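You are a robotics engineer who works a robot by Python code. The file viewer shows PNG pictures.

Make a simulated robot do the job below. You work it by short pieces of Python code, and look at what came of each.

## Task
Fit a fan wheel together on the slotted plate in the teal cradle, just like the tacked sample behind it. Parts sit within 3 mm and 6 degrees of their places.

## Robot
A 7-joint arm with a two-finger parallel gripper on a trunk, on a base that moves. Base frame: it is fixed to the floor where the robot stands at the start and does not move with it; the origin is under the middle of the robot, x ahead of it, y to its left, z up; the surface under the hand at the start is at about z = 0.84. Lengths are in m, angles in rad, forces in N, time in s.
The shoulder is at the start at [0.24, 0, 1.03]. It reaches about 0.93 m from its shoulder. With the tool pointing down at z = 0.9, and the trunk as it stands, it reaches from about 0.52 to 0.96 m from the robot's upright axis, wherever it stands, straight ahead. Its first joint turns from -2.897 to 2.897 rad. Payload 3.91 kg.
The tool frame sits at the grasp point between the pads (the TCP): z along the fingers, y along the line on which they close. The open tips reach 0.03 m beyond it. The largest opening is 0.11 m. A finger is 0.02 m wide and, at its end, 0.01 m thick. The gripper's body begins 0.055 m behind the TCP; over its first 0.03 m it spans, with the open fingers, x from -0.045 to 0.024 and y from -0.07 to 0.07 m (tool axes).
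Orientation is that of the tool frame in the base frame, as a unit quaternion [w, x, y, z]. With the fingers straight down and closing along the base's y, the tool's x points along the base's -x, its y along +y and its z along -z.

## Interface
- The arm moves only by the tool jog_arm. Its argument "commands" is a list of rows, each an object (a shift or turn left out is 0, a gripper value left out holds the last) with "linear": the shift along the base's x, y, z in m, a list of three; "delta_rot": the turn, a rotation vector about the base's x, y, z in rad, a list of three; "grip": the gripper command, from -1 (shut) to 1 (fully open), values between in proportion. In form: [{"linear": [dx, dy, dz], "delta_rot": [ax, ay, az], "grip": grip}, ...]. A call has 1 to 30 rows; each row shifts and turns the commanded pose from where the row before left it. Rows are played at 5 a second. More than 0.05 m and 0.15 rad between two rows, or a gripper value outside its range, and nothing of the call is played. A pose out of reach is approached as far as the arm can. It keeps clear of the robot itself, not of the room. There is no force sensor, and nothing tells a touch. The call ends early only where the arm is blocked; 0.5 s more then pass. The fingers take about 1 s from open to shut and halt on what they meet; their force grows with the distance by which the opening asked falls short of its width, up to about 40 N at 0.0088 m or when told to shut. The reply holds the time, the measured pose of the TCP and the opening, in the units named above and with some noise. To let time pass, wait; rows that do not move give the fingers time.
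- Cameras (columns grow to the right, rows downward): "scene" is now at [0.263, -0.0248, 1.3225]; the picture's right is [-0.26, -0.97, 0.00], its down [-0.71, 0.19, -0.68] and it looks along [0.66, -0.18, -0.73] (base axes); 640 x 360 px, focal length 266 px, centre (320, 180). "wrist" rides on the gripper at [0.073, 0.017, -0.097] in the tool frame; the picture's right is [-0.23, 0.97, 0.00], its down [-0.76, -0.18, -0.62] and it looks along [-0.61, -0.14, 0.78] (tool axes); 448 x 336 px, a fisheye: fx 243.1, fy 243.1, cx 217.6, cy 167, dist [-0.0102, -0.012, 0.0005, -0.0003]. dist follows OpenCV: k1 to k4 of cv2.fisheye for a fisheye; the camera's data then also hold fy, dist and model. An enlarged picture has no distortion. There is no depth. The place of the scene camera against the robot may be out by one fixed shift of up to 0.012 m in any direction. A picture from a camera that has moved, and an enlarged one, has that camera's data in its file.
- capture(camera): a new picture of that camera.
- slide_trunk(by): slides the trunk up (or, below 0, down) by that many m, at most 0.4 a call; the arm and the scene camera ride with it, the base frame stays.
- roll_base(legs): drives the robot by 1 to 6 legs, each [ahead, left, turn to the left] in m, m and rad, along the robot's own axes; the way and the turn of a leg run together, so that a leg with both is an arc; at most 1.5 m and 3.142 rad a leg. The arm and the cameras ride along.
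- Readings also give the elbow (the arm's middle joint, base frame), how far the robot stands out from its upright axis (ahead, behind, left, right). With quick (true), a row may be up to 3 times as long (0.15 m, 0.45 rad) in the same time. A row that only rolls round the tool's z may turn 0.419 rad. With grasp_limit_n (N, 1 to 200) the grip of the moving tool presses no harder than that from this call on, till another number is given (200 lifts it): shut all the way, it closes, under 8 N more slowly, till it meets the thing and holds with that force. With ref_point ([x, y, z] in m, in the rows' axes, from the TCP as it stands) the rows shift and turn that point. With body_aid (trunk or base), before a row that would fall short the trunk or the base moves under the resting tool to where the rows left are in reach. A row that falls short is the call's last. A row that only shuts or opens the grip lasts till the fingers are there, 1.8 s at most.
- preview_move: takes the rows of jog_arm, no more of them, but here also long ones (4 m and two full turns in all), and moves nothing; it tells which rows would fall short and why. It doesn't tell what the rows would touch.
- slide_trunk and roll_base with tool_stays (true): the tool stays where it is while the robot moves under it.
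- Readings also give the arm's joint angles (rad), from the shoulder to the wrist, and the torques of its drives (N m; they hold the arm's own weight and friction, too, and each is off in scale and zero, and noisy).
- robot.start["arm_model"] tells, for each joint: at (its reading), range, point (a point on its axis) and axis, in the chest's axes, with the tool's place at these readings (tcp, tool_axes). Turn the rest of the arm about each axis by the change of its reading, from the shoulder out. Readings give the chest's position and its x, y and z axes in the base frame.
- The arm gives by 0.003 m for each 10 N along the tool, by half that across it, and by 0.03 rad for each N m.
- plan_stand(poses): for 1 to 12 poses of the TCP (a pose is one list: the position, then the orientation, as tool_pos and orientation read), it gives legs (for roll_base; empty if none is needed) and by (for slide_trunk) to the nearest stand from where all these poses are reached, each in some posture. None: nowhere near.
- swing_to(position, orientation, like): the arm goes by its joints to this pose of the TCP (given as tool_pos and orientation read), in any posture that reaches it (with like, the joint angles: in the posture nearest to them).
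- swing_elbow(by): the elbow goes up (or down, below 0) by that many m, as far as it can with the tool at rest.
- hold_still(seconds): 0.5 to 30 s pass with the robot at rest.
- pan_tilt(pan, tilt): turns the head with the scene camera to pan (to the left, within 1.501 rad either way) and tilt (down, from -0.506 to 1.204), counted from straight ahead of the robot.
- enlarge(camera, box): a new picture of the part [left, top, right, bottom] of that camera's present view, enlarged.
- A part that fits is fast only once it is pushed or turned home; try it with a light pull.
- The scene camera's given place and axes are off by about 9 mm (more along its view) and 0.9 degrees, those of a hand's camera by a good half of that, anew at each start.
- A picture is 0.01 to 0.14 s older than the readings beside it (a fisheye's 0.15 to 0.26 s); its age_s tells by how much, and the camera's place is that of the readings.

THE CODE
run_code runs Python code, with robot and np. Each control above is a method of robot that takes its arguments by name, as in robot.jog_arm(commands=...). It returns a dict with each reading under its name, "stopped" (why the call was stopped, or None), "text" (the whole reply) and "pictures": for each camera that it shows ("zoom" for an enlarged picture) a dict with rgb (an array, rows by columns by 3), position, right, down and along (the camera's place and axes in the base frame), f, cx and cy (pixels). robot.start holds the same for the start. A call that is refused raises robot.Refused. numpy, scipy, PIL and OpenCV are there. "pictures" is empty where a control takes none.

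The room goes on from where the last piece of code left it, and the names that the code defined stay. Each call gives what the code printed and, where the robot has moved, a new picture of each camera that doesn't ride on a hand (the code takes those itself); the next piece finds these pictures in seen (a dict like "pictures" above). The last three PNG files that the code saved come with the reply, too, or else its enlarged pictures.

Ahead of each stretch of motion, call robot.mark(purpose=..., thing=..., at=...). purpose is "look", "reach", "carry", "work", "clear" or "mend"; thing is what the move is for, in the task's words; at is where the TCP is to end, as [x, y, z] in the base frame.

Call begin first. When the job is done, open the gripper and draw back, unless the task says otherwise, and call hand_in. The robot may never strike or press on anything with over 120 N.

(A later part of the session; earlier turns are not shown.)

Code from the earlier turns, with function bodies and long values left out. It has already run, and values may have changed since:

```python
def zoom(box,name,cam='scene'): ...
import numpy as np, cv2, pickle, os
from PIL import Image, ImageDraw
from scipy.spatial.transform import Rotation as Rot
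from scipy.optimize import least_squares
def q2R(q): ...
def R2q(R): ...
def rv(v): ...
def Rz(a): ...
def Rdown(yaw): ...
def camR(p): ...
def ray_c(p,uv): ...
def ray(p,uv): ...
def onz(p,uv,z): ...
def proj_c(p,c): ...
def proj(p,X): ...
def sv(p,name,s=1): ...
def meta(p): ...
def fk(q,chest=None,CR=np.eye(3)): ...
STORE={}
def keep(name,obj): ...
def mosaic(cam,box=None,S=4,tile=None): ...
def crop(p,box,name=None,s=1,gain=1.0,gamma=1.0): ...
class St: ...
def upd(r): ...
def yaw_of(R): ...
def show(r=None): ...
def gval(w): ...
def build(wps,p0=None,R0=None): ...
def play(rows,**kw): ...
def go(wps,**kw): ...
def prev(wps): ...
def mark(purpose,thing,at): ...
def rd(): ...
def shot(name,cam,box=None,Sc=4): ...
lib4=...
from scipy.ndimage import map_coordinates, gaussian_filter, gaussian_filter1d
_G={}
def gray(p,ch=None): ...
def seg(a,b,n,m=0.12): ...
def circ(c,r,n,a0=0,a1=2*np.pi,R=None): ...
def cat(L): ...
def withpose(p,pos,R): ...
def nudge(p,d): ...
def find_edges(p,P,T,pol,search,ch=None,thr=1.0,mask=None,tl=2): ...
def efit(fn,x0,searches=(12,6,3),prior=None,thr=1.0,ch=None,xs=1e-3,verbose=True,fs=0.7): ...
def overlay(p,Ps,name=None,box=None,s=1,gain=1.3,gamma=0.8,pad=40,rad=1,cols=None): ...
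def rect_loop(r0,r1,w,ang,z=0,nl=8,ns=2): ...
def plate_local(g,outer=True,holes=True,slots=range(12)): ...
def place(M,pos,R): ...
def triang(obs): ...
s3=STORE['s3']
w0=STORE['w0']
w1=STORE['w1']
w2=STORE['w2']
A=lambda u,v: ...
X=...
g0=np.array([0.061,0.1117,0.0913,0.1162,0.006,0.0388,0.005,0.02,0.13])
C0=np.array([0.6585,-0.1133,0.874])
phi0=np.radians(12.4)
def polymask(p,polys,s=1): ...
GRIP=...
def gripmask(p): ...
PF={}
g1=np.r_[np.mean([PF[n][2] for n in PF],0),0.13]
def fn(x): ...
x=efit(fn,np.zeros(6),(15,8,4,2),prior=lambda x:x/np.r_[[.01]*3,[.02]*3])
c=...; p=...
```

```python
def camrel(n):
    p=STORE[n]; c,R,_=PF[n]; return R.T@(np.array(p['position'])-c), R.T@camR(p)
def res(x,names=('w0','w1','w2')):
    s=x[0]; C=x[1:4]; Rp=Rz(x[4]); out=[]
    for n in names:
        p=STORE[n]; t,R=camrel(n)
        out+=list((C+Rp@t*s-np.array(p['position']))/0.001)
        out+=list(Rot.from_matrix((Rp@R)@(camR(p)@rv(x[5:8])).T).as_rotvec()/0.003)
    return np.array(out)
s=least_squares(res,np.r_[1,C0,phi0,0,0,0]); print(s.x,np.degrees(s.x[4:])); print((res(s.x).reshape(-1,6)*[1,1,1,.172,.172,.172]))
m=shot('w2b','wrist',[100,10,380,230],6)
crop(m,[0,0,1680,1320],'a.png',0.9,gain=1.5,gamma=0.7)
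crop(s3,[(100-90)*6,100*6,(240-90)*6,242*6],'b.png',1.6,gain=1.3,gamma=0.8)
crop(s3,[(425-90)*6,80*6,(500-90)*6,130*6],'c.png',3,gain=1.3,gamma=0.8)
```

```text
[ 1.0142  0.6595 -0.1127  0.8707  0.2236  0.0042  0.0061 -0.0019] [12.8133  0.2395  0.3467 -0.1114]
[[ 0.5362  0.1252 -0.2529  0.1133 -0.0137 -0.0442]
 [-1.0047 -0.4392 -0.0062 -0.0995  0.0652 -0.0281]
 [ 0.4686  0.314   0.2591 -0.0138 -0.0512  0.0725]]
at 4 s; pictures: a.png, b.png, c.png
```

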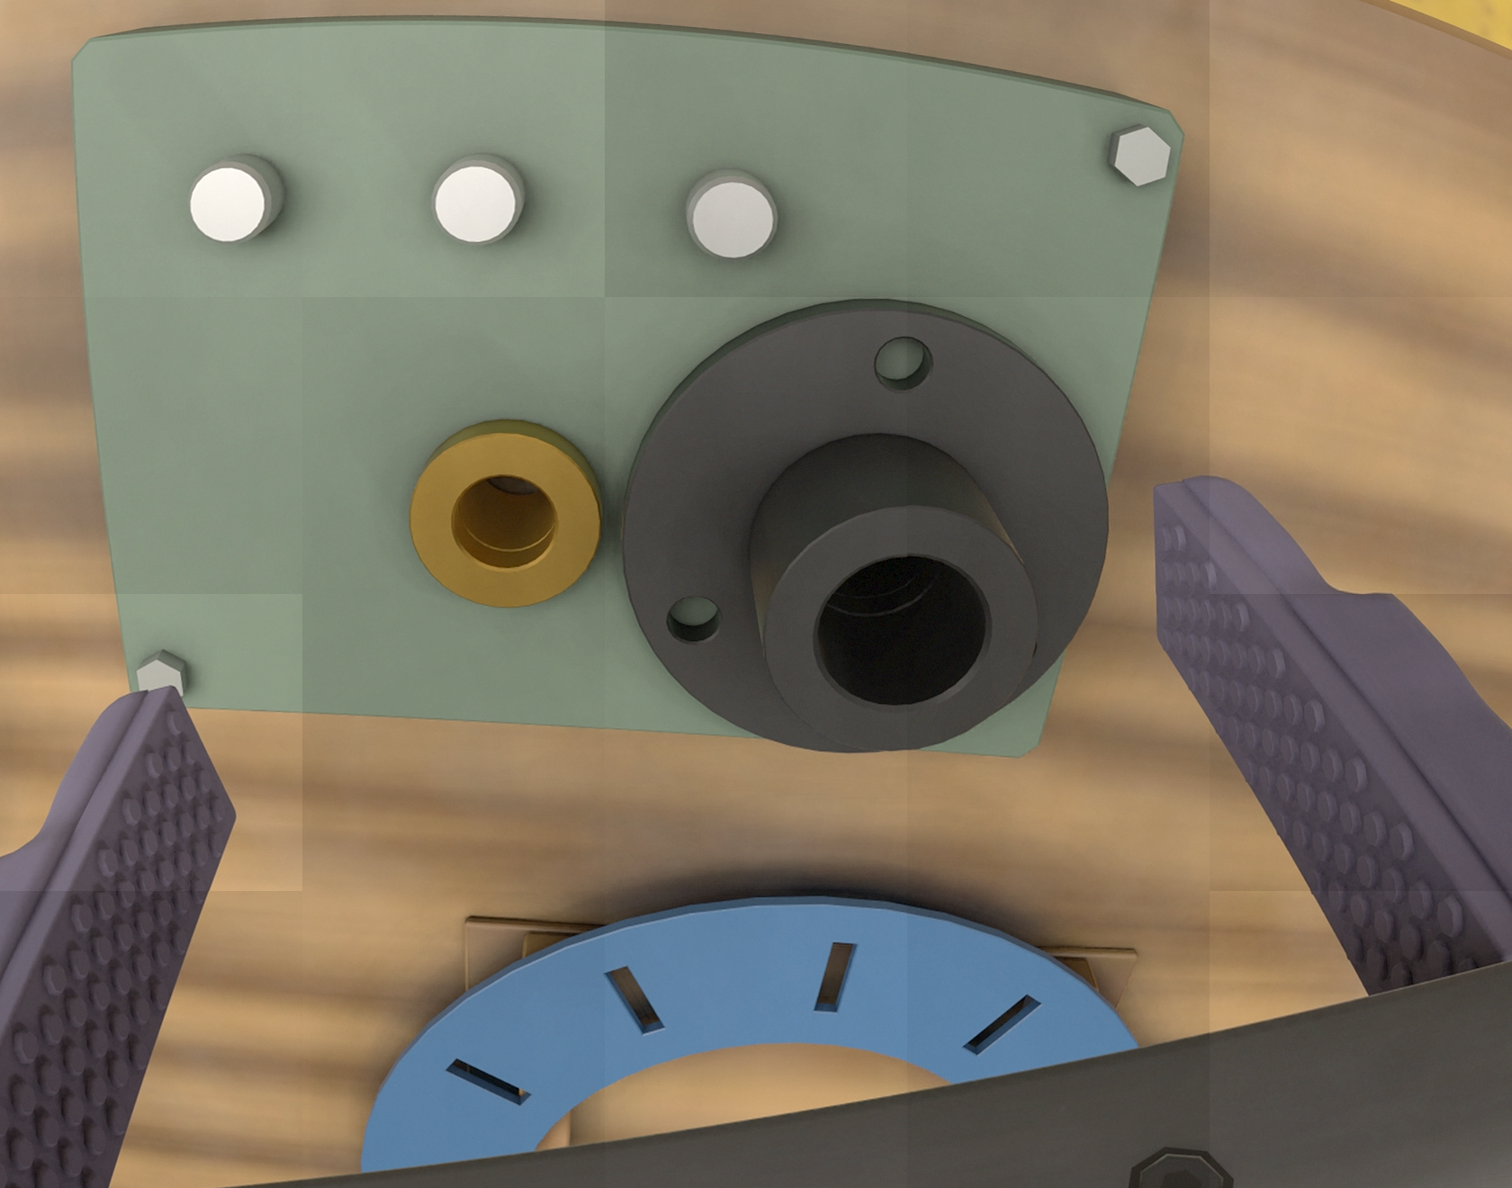

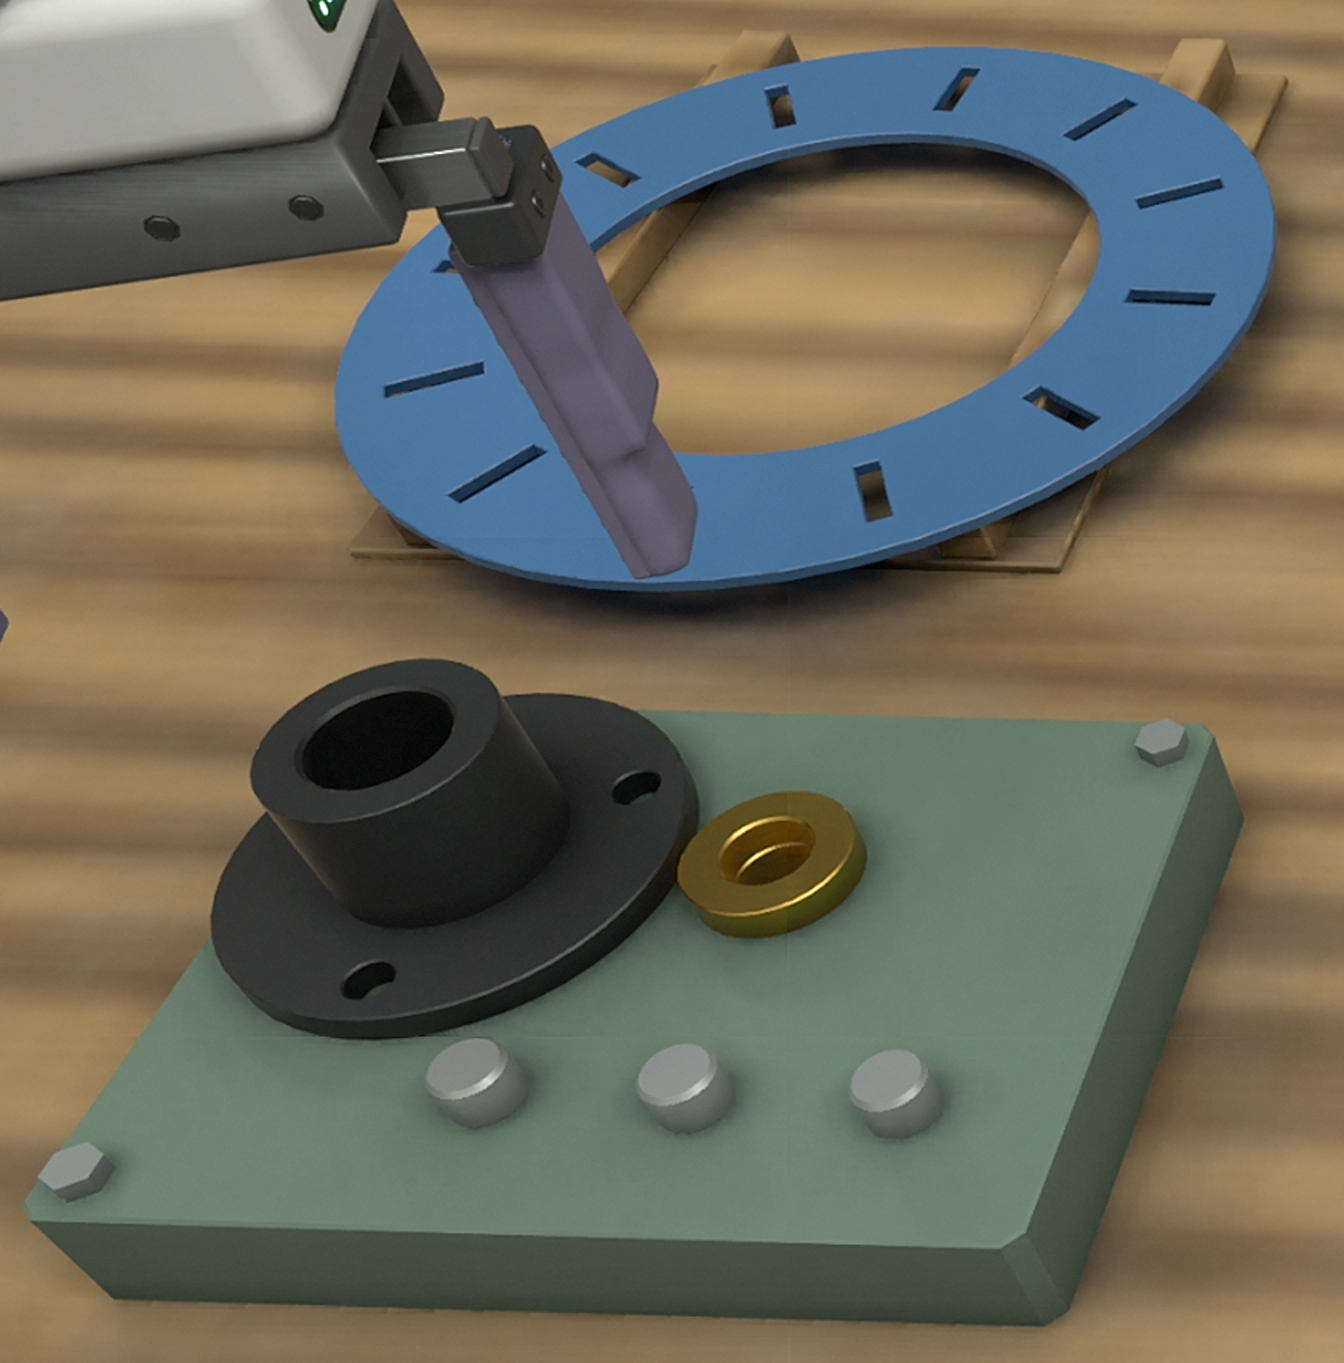

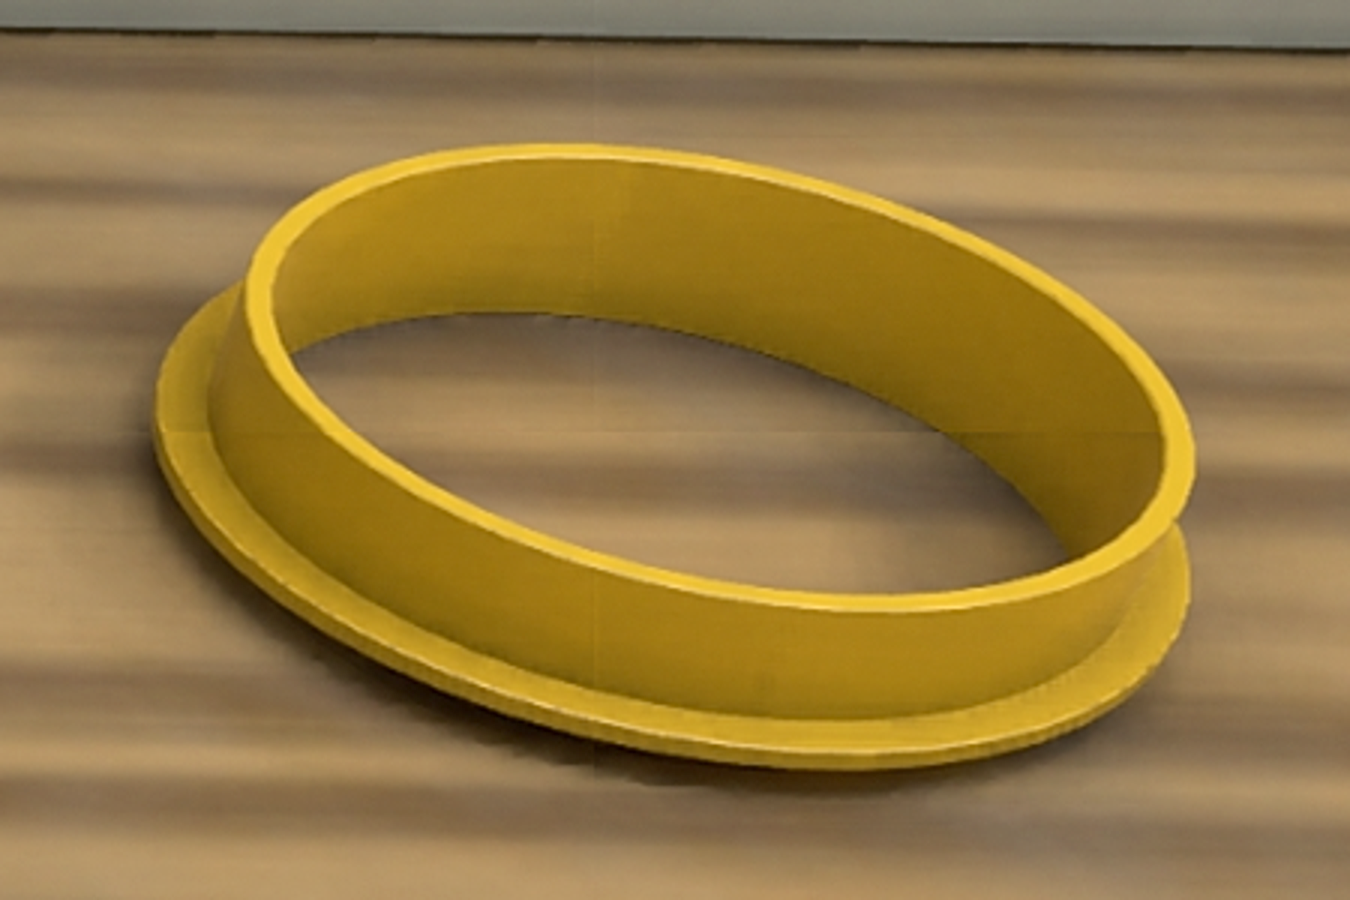

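```python
SC=1.015; G=g1*SC; PC=np.array([0.6595,-0.1127,0.8706]); PHI=np.radians(12.8); print(G*1e3)
PL=plate_local(G); PLs=plate_local(G,outer=False)
def repose(p,searches=(8,4,2),model=None,guess=None,verbose=True,pr=(.004,.02)):
    M=place(model or PL,PC,Rz(PHI)); q=guess or p
    x=efit(lambda x:[(nudge(q,x),)+M],np.zeros(6),searches,prior=lambda x:x/np.r_[[pr[0]]*3,[pr[1]]*3],verbose=verbose)
    return nudge(q,x)
V={}
for n in ('w0','w1','w2','s3'):
    t,R=camrel(n); V[n]=repose(STORE[n],(3,2),guess=withpose(STORE[n],PC+Rz(PHI)@t*SC,Rz(PHI)@R))
    print(n,(V[n]['position']-STORE[n]['position'])*1e3,np.degrees(Rot.from_matrix(camR(STORE[n]).T@camR(V[n])).as_rotvec()))
def same(p,ref): return withpose(p,ref['position'],camR(ref))
V['w2b']=same(STORE['w2b'],V['w2']); V['w2b']['mask']=gripmask(V['w2b'])
V['s0']=same(STORE['s0'],V['s3']); V['s1']=same(STORE['s1'],V['s3'])
W=lambda u,v:(V['w2b'],(u/.9,v/.9)); B=lambda u,v:(V['s3'],(60+u/1.6,600+v/1.6))
for n,o in dict(hubtop=[W(902,628),B(378,739)],h1=[W(903,363),B(369,979)],h2=[W(693,619),B(637,788)],bush=[W(505,521),B(768,851)],p1=[W(733,219),B(466,1066)],p2=[W(475,203),B(678,1073)],p3=[W(227,204),B(890,1078)],bolt=[W(1142,155),B(72,1163)],corner=[W(90,39),B(1004,1248)],corner2=[W(1170,111),B(33,1220)],slot=[W(837,976),B(497,474)],slot2=[W(487,1081),B(873,490)]).items():
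    print(n,*triang(o))
```

```text
[ 61.6862 112.7242  93.7609 118.7569   5.7973  39.1003   5.2207  20.1925 131.95  ]
fit n [162] of [360] med px [0.28]
w0 [ 0.2261 -0.0477 -0.1472] [0.2488 0.4037 0.0048]
fit n [347] of [360] med px [0.22]
w1 [-1.0118 -0.4163 -0.0442] [ 0.2865  0.2286 -0.1503]
fit n [237] of [360] med px [0.21]
w2 [0.4784 0.6124 0.3958] [ 0.1864  0.3837 -0.1566]
fit n [354] of [360] med px [0.21]
s3 [-12.6086  10.2449   1.1805] [0.4671 0.2826 0.2275]
hubtop [0.7251 0.2491 0.9173] [0.00048143384990500377, 0.0004814338499049396]
h1 [0.6885 0.2608 0.8817] [0.00020054585847714026, 0.00020054585847710443]
h2 [0.7348 0.2111 0.8809] [8.34661311438737e-05, 8.346613114392535e-05]
bush [0.7047 0.1796 0.8818] [0.00038664297225433415, 0.0003866429722545003]
p1 [0.6547 0.2348 0.8847] [0.00021426131191426185, 0.00021426131191435582]
p2 [0.6414 0.1916 0.8842] [0.00017080652875459346, 0.00017080652875477653]
p3 [0.6282 0.1484 0.8842] [0.00019290237370832002, 0.00019290237370825754]
bolt [0.6545 0.3127 0.8792] [0.00025392016908811724, 0.000253920169087889]
corner [0.5877 0.1285 0.8716] [0.0003045617371224281, 0.0003045617371224865]
corner2 [0.6474 0.3221 0.8721] [0.00028826850603617775, 0.00028826850603611974]
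slot [0.7899 0.2267 0.9344] [0.0007830010512234267, 0.0007830010512232935]
slot2 [0.8041 0.1502 0.9173] [0.011974809376205328, 0.011974809376205332]
at 4 s; pictures: none, as the robot has not moved
```

```python
def facing(p,M,c,near=True,lim=0.15):
    """keep the points of a circle that are on the camera's side (near) or the far side"""
    P=M[0]; n=P-np.array(c); n[:,2]=0; n/=np.linalg.norm(n,axis=1)[:,None]
    d=np.array(p['position'])-P; d[:,2]=0; d/=np.linalg.norm(d,axis=1)[:,None]
    k=(n*d).sum(1); return k>lim if near else k<-lim
def arc(p,c,r,n=24,near=True,half=1.2):
    d=np.array(p['position'])-np.array(c); a=np.arctan2(d[1],d[0])+(0 if near else np.pi)
    return circ(c,r,n,a-half,a+half)
def hubm(x,p,R=np.eye(3)):
    cx,cy,zt,zf,zb,rb,ri,rf,al,rh,hr=x
    L=[circ([cx,cy,zt],rb,40)+(0,),circ([cx,cy,zt],ri,30)+(1,),arc(p,[cx,cy,zf],rf,40,True,2.0)+(0,),arc(p,[cx,cy,zb],rf,24,True,1.1)+(0,),arc(p,[cx,cy,zf],rb,20,True,1.1)+(0,)]
    for k in (0,1):
        a=al+k*2*np.pi/3; L.append(circ([cx+rh*np.cos(a),cy+rh*np.sin(a),zf],hr,14)+(0,))
    return cat(L)
x0=np.array([0.7251,0.2491,0.9173,0.880,0.872,0.026,0.016,0.052,np.radians(163),0.0391,0.0052])
vs=[V['w2b'],V['s3']]
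xh=efit(lambda x:[(p,)+hubm(x,p) for p in vs],x0,(14,8,4,2),thr=0.3); print(xh,np.degrees(xh[8]))
a=overlay(vs[0],hubm(xh,vs[0])[0],'a.png',s=None,gain=2,gamma=.7); b=overlay(vs[1],hubm(xh,vs[1])[0],'b.png',s=None,gain=2,gamma=.7)
def shroud_local(g,slots=range(12),rings=True):
    r0,r1,w,ri,ro=g; L=[]
    for k in slots: L+=rect_loop(r0,r1,w,k*np.pi/6,nl=6)
    if rings: L+=[circ([0,0,0],ri,48)+(0,),circ([0,0,0],ro,60)+(0,)]
    return cat(L)
for uv in [B(497,474),B(873,490),B(1062,407),B(1170,297),B(780,107),B(820,290)]: print(onz(uv[0],uv[1],0.87))
for uv in [W(837,976),W(487,1081),W(635,1000),W(1002,1024)]: print(onz(uv[0],uv[1],0.87))
```

```text
fit n [175, 178] of [182, 182] med px [0.33, 0.43]
[0.7263 0.2495 0.9164 0.8808 0.8736 0.0248 0.0151 0.05   2.8382 0.0393 0.0054] 162.61866706218652
[[0.8809 0.2668 0.87  ]]
[[0.8471 0.168  0.87  ]]
[[0.8704 0.1191 0.87  ]]
[[0.915  0.0889 0.87  ]]
[[1.0517 0.207  0.87  ]]
[[0.9456 0.188  0.87  ]]
[[0.8525 0.2266 0.87  ]]
[[0.8715 0.1242 0.87  ]]
[[0.8488 0.1727 0.87  ]]
[[0.8827 0.2703 0.87  ]]
at 4 s; pictures: a.png, b.png
```

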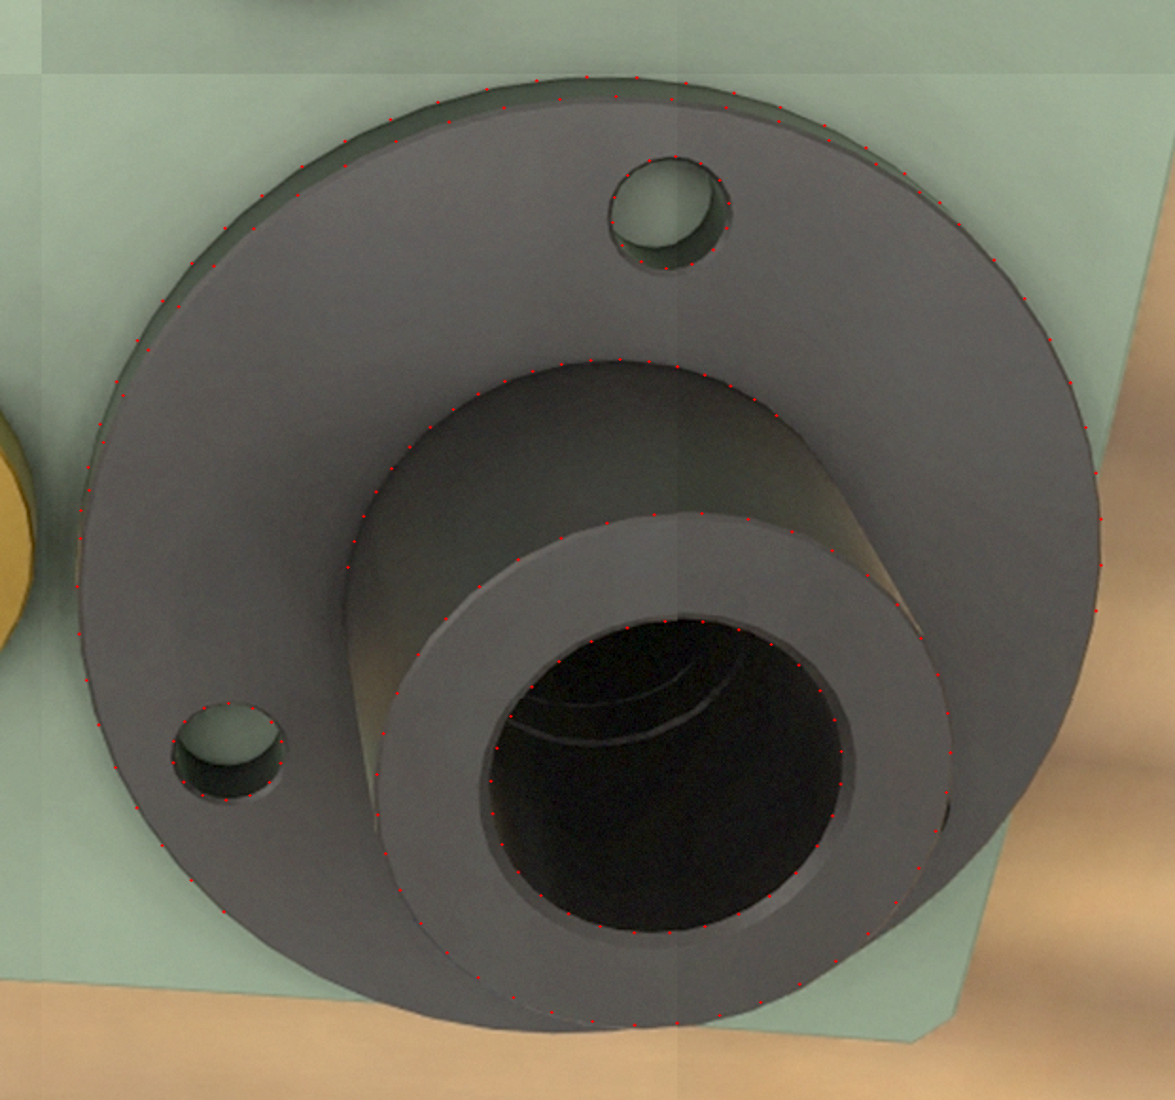

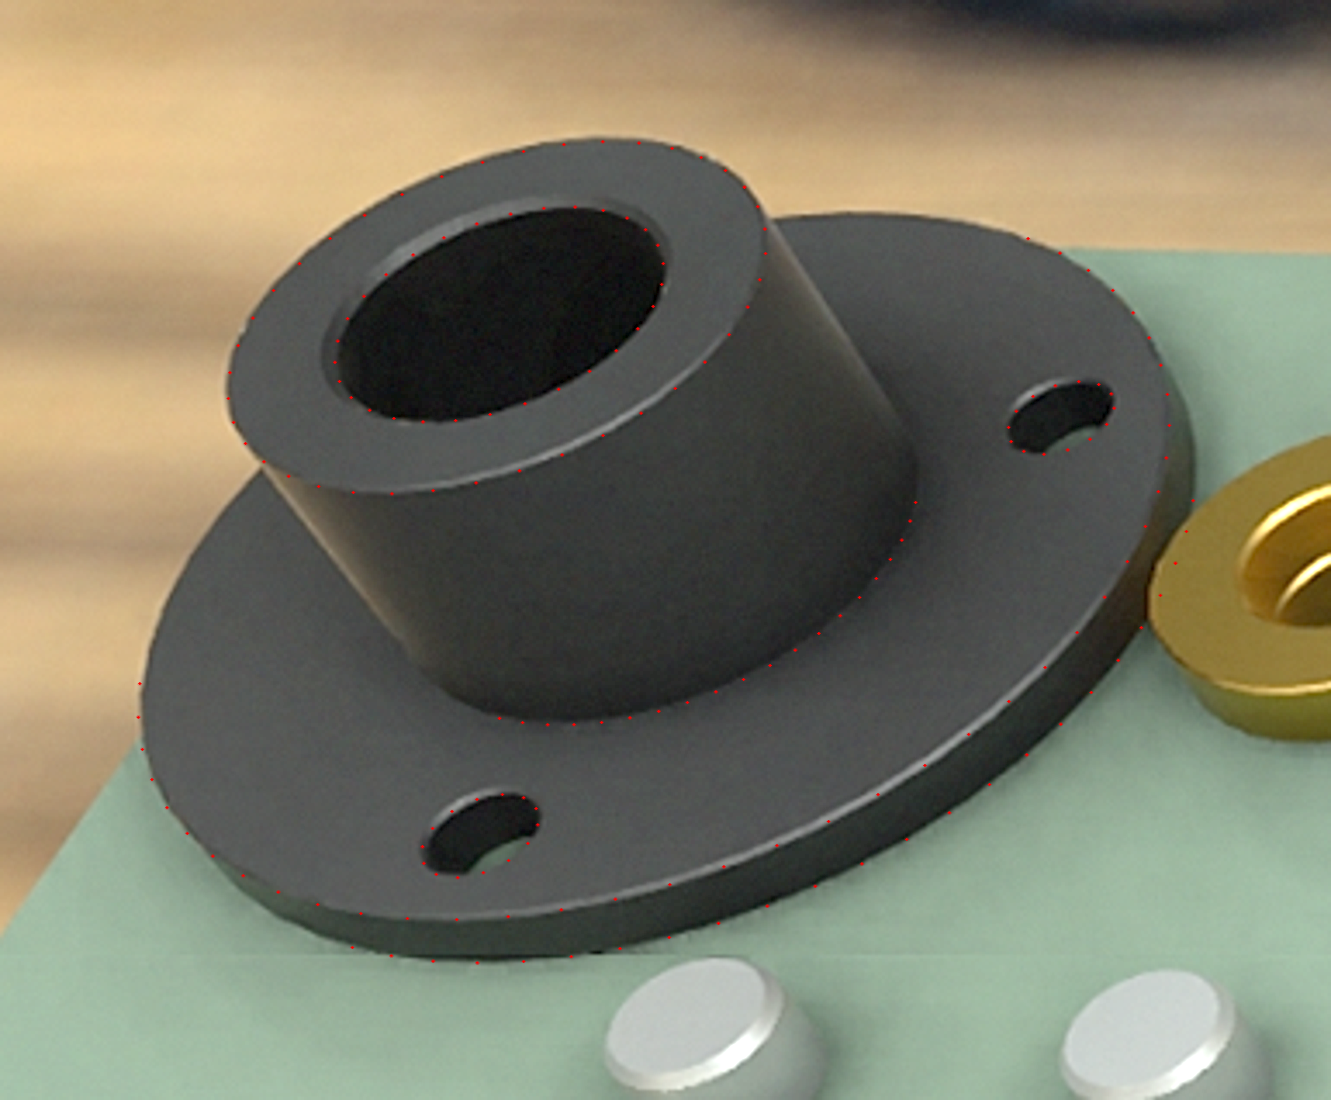

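```python
def pinm(x,p):
    L=[]
    for k in range(3):
        c=[x[2*k],x[2*k+1]]
        L+=[circ(c+[x[6]],x[7],20)+(0,),arc(p,c+[x[8]],x[9],10,True,1.0)+(0,)]
    return cat(L)
xp=efit(lambda x:[(p,)+pinm(x,p) for p in vs],[0.6547,0.2348,0.6414,0.1916,0.6282,0.1484,0.8843,0.0068,0.8725,0.008],(4,3,2),thr=0.5); print('pins',xp)
def bushm(x,p):
    return cat([circ(x[:3],x[3],40)+(0,),circ(x[:3],x[4],24)+(0,),arc(p,[x[0],x[1],x[5]],x[3],20,True,1.0)+(0,)])
xb=efit(lambda x:[(p,)+bushm(x,p) for p in vs],[0.7047,0.1796,0.8818,0.0185,0.0095,0.873],(8,4,2),thr=0.5); print('bush',xb)
a=overlay(vs[0],[pinm(xp,vs[0])[0],bushm(xb,vs[0])[0]],s=1.1); b=overlay(vs[1],[pinm(xp,vs[1])[0],bushm(xb,vs[1])[0]],s=3.5)
Image.fromarray(a).save('a.png'); Image.fromarray(b).save('b.png')
for o in ([W(1002,1024),B(497,474)],[W(635,1000),B(873,490)],[W(487,1081),B(1062,407)]): print(triang(o))
```

```text
fit n [85, 86] of [90, 90] med px [0.11, 0.15]
pins [0.6547 0.2349 0.6414 0.1919 0.6281 0.1489 0.8852 0.007  0.8732 0.0081]
fit n [82, 83] of [84, 84] med px [0.67, 0.29]
bush [0.7047 0.1796 0.8817 0.019  0.0101 0.8736]
(array([0.8914, 0.2715, 0.8624]), [0.00013254405352541588, 0.00013254405352543643])
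(array([0.8563, 0.171 , 0.8627]), [0.00028421677034163163, 0.0002842167703417398])
(array([0.8794, 0.1211, 0.863 ]), [0.0003354987103725136, 0.0003354987103723077])
at 4 s; pictures: a.png, b.png
```

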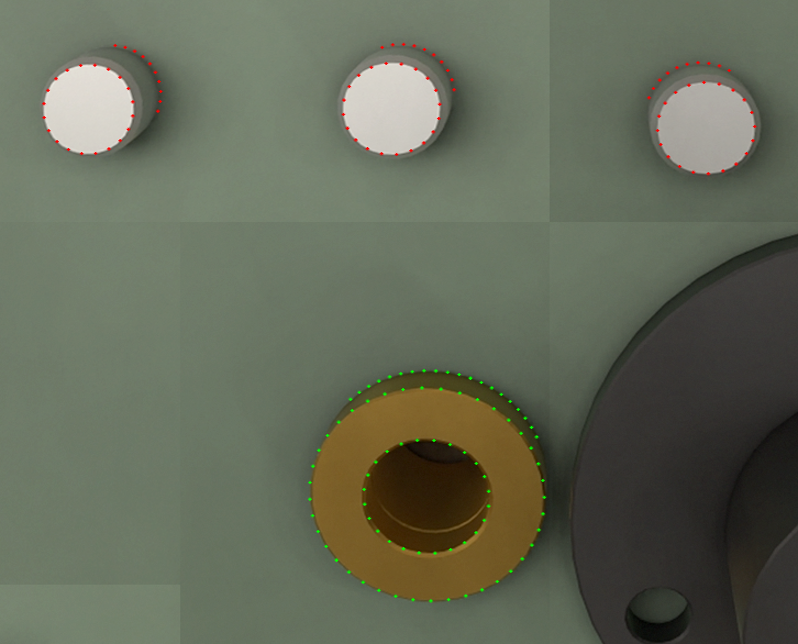

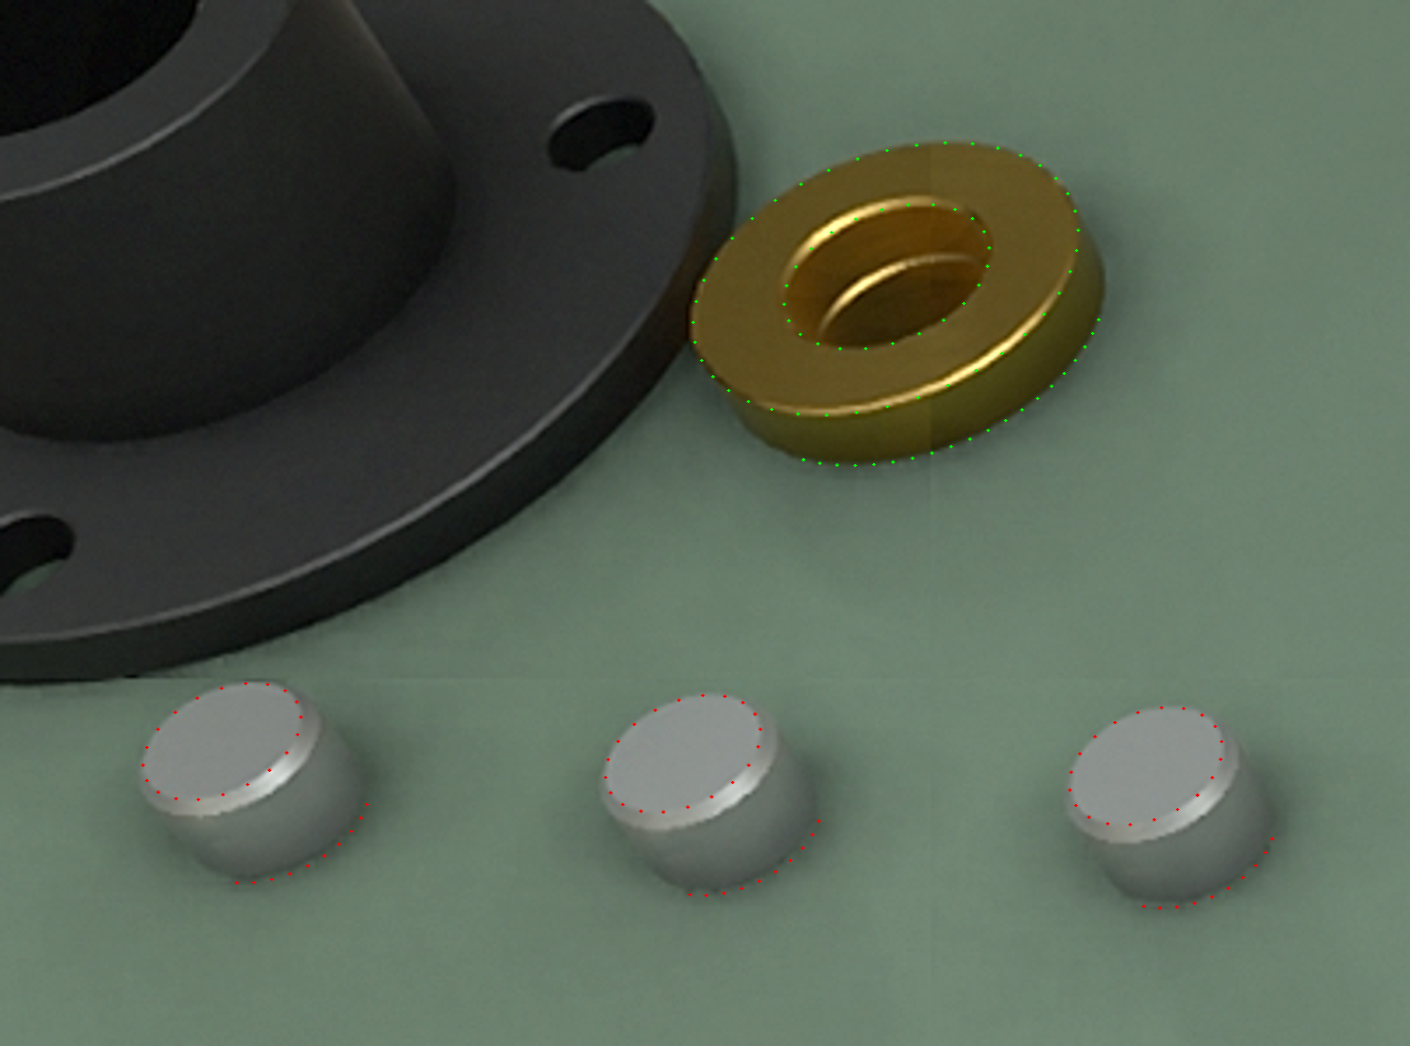

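```python
cs=onz(V['s3'],B(820,290)[1],0.8627)[0]; pts=np.array([[0.8914,0.2715],[0.8563,0.171],[0.8794,0.1211]])
cc=least_squares(lambda c:np.linalg.norm(pts-c,axis=1)-0.1062,cs[:2]).x; a0=np.arctan2(*(pts[1]-cc)[::-1]); print(cc,np.degrees(a0)%30)
def shm(x): return place(shroud_local(x[4:]),x[:3],Rz(x[3]))
xs_=efit(lambda x:[(p,)+shm(x) for p in (V['s0'],V['w2b'])],np.r_[cc,0.8627,a0%(np.pi/6),0.094,0.1187,0.007,0.08,0.132],(12,6,3,2)); print(xs_,np.degrees(xs_[3]))
overlay(V['s0'],shm(xs_)[0],'a.png',s=None)
crop(V['w0'],[200,200,1000,1000],'b.png',1.7,gain=1.5,gamma=.8)
crop(V['w1'],[0,100,420,830],'c.png',1.8,gain=1.5,gamma=.8)
```

```text
[0.9603 0.1904] 10.580327837945731
fit n [294, 39] of [300, 300] med px [0.27, 0.58]
[0.9624 0.1913 0.8595 0.1867 0.0934 0.1194 0.0066 0.0802 0.1324] 10.69870700408968
at 4 s; pictures: a.png, b.png, c.png
```

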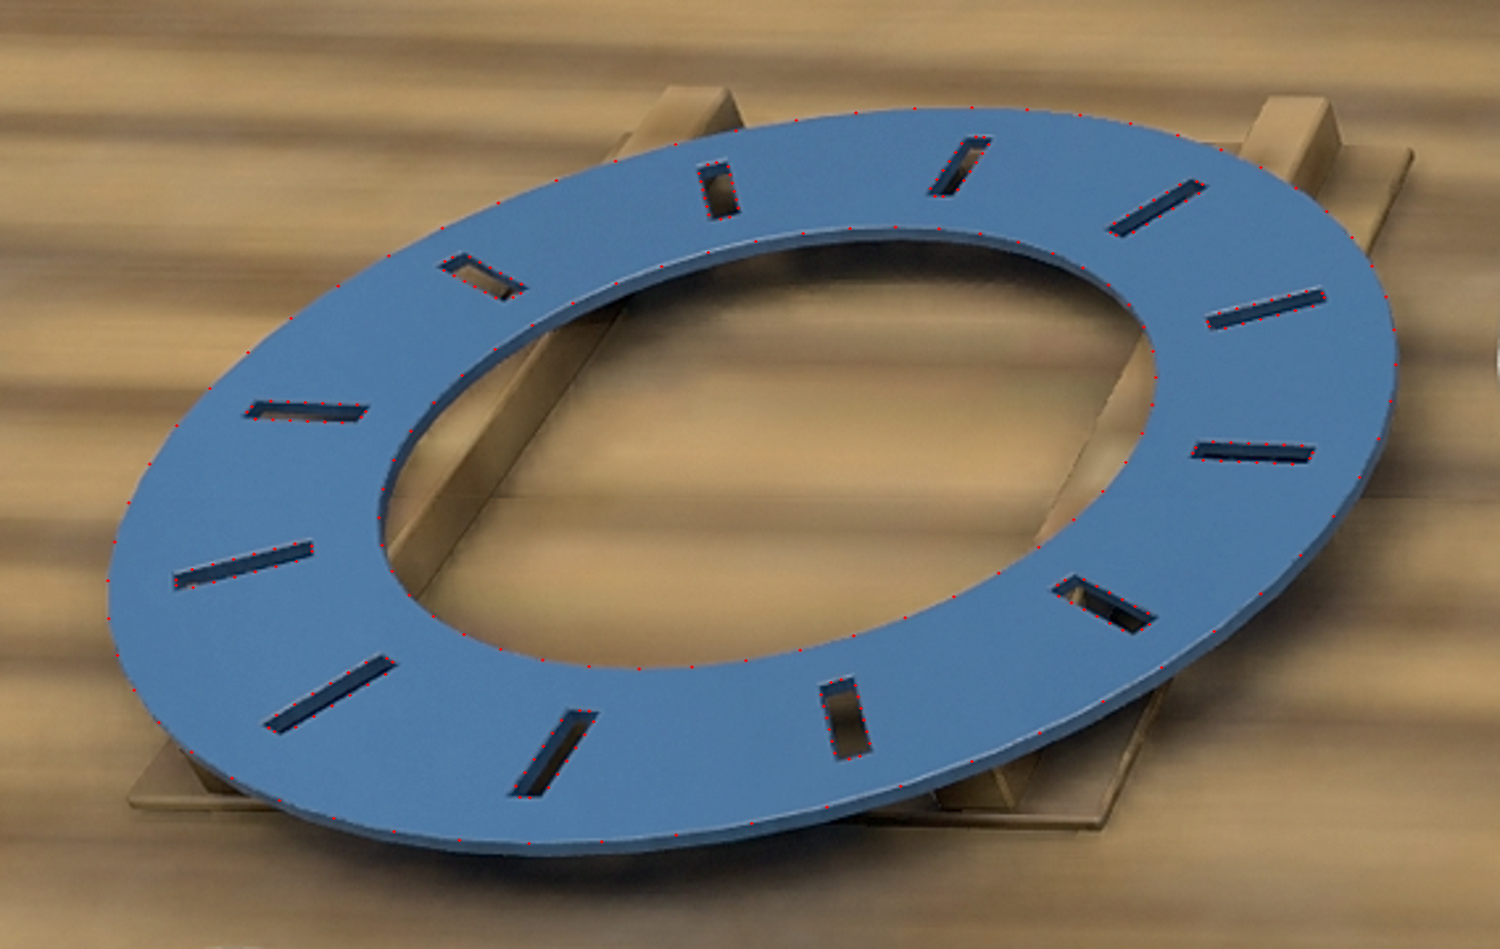

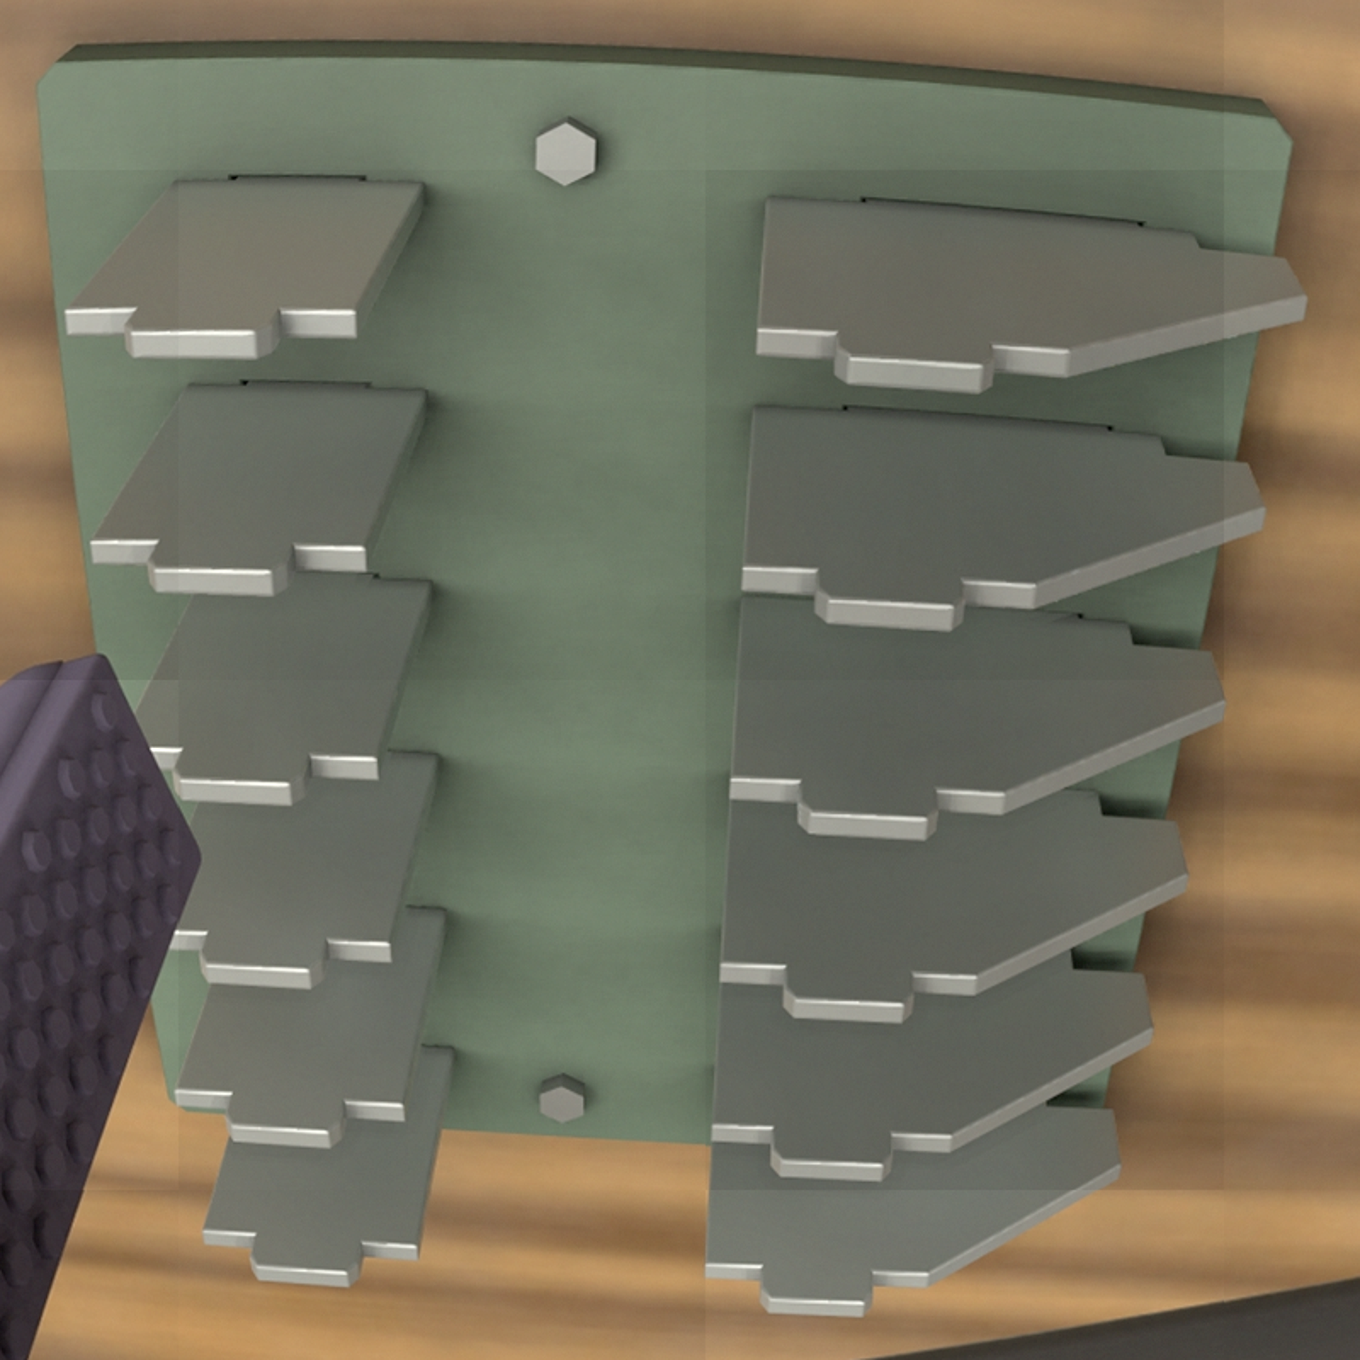

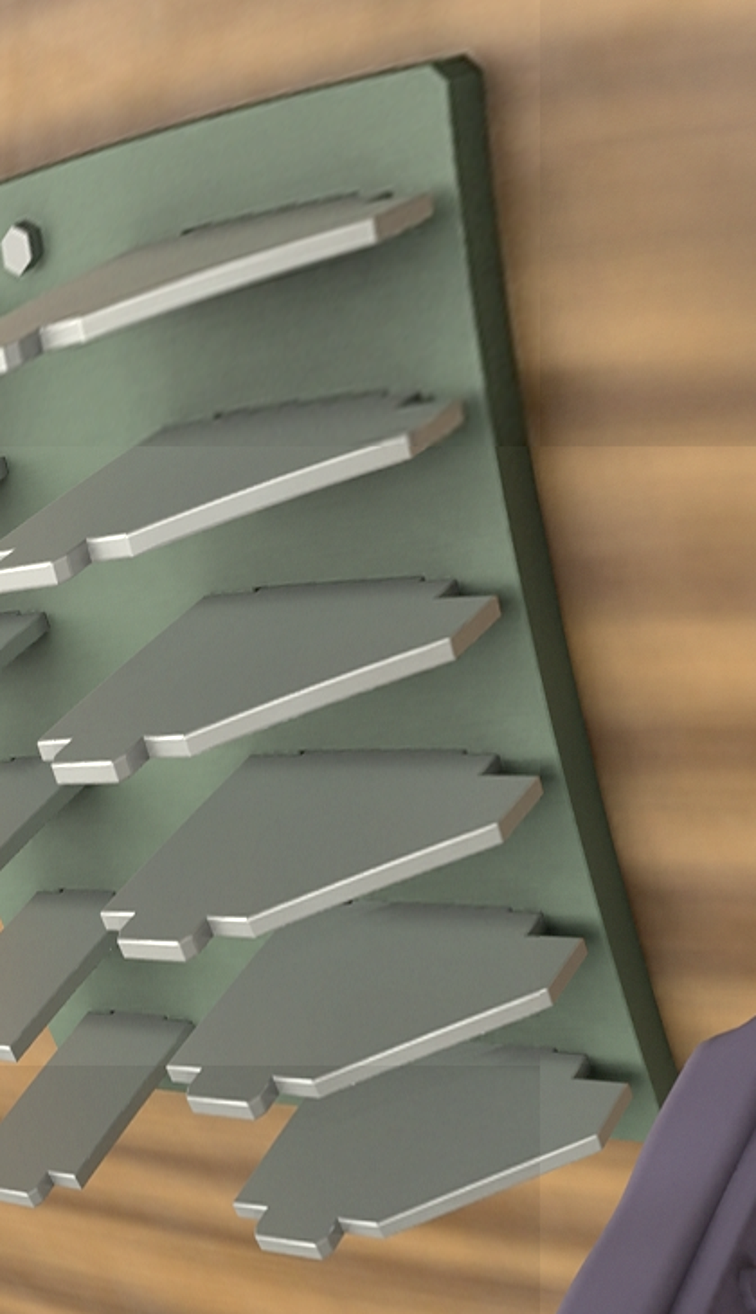

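```python
Sb=lambda u,v:(V['s3'],((392-90)*6+u/1.7,750+v/1.7)); Wb=lambda u,v:(V['w0'],(200+u/1.7,200+v/1.7))
TA=np.radians(-17.2); ex=np.array([np.cos(TA),np.sin(TA),0]); ey=np.array([-np.sin(TA),np.cos(TA),0]); RT=Rz(TA)
pairs=dict(Lbot_out=[Sb(750,1011),Wb(767,197)],Lsh_out=[Sb(883,818),Wb(758,329)],Lsh_tab=[Sb(817,817),Wb(838,332)],Lsh_tab_in=[Sb(692,812),Wb(993,347)],Lknee=[Sb(622,811),Wb(1068,349)],Ltoe_top=[Sb(325,917),Wb(1306,296)],Ltoe_bot=[Sb(298,974),Wb(1287,259)],Lheel=[Sb(366,1002),Wb(1192,233)],Lnotch=[Sb(376,976),Wb(1199,249)],Ltab_o=[Sb(825,785),Wb(847,362)],Ltab_i=[Sb(717,783),Wb(980,366)],Lslot_o=[Sb(664,1015),Wb(863,198)],Lslot_i=[Sb(407,1007),Wb(1144,222)],
 Sbot_out=[Sb(1297,1027),Wb(176,181)],Sbot_in=[Sb(1061,1021),Wb(422,183)],Ssh_out=[Sb(1482,834),Wb(67,311)],Ssh_in=[Sb(1222,829),Wb(356,312)],Stab_o=[Sb(1434,801),Wb(131,330)],Stab_i=[Sb(1323,799),Wb(257,331)],Sslot_o=[Sb(1243,1031),Wb(230,175)],Sslot_i=[Sb(1113,1027),Wb(365,176)],
 L5sh=[Sb(553,124),Wb(707,1264)],S5sh=[Sb(1020,134),Wb(204,1231)])
for n,o in pairs.items():
    X,e=triang(o); print(n,X,(RT.T@(X-PC)*1e3).round(1),round(e[0]*1e3,2))
```

```text
Lbot_out [ 0.4718 -0.3892  0.8558] [ -97.5 -319.7  -14.8] 0.2
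Lsh_out [ 0.4724 -0.3892  0.919 ] [ -97.  -319.5   48.4] 0.16
Lsh_tab [ 0.4757 -0.3774  0.919 ] [ -97.3 -307.2   48.4] 0.09
Lsh_tab_in [ 0.4826 -0.3547  0.9201] [ -97.4 -283.5   49.5] 0.36
Lknee [ 0.4865 -0.3433  0.9187] [ -97.1 -271.5   48.1] 0.16
Ltoe_top [ 0.4995 -0.2997  0.8837] [ -97.5 -225.9   13.1] 0.01
Ltoe_bot [ 0.4994 -0.2993  0.865 ] [ -97.8 -225.6   -5.6] 0.3
Lheel [ 0.4946 -0.3149  0.8558] [ -97.7 -241.9  -14.8] 0.39
Lnotch [ 0.4951 -0.3149  0.864 ] [ -97.3 -241.8   -6.6] 0.12
Ltab_o [ 0.4775 -0.3766  0.9269] [ -95.9 -305.9   56.3] 0.23
Ltab_i [ 0.4826 -0.3571  0.9273] [ -96.7 -285.8   56.7] 0.05
Lslot_o [ 0.4762 -0.3725  0.8548] [ -98.3 -302.4  -15.8] 0.28
Lslot_i [ 0.4916 -0.3231  0.8545] [ -98.1 -250.7  -16.1] 0.06
Sbot_out [ 0.4394 -0.4941  0.8555] [ -97.5 -429.4  -15.1] 0.3
Sbot_in [ 0.4535 -0.4495  0.8549] [ -97.2 -382.7  -15.7] 0.25
Ssh_out [ 0.44   -0.4947  0.9186] [ -96.7 -429.8   48. ] 0.26
Ssh_in [ 0.4539 -0.449   0.9185] [ -97.  -382.1   47.9] 0.3
Stab_o [ 0.4439 -0.4813  0.9278] [ -97.  -415.9   57.2] 0.07
Stab_i [ 0.4497 -0.4619  0.9279] [ -97.2 -395.6   57.3] 0.05
Sslot_o [ 0.4419 -0.4841  0.8542] [ -98.1 -419.1  -16.4] 0.15
Sslot_i [ 0.4497 -0.4596  0.854 ] [ -97.9 -393.4  -16.6] 0.05
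L5sh [ 0.6731 -0.451   0.9189] [ 113.  -319.1   48.3] 0.28
S5sh [ 0.6402 -0.556   0.9194] [ 112.7 -429.2   48.8] 0.51
at 4 s; pictures: none, as the robot has not moved
```

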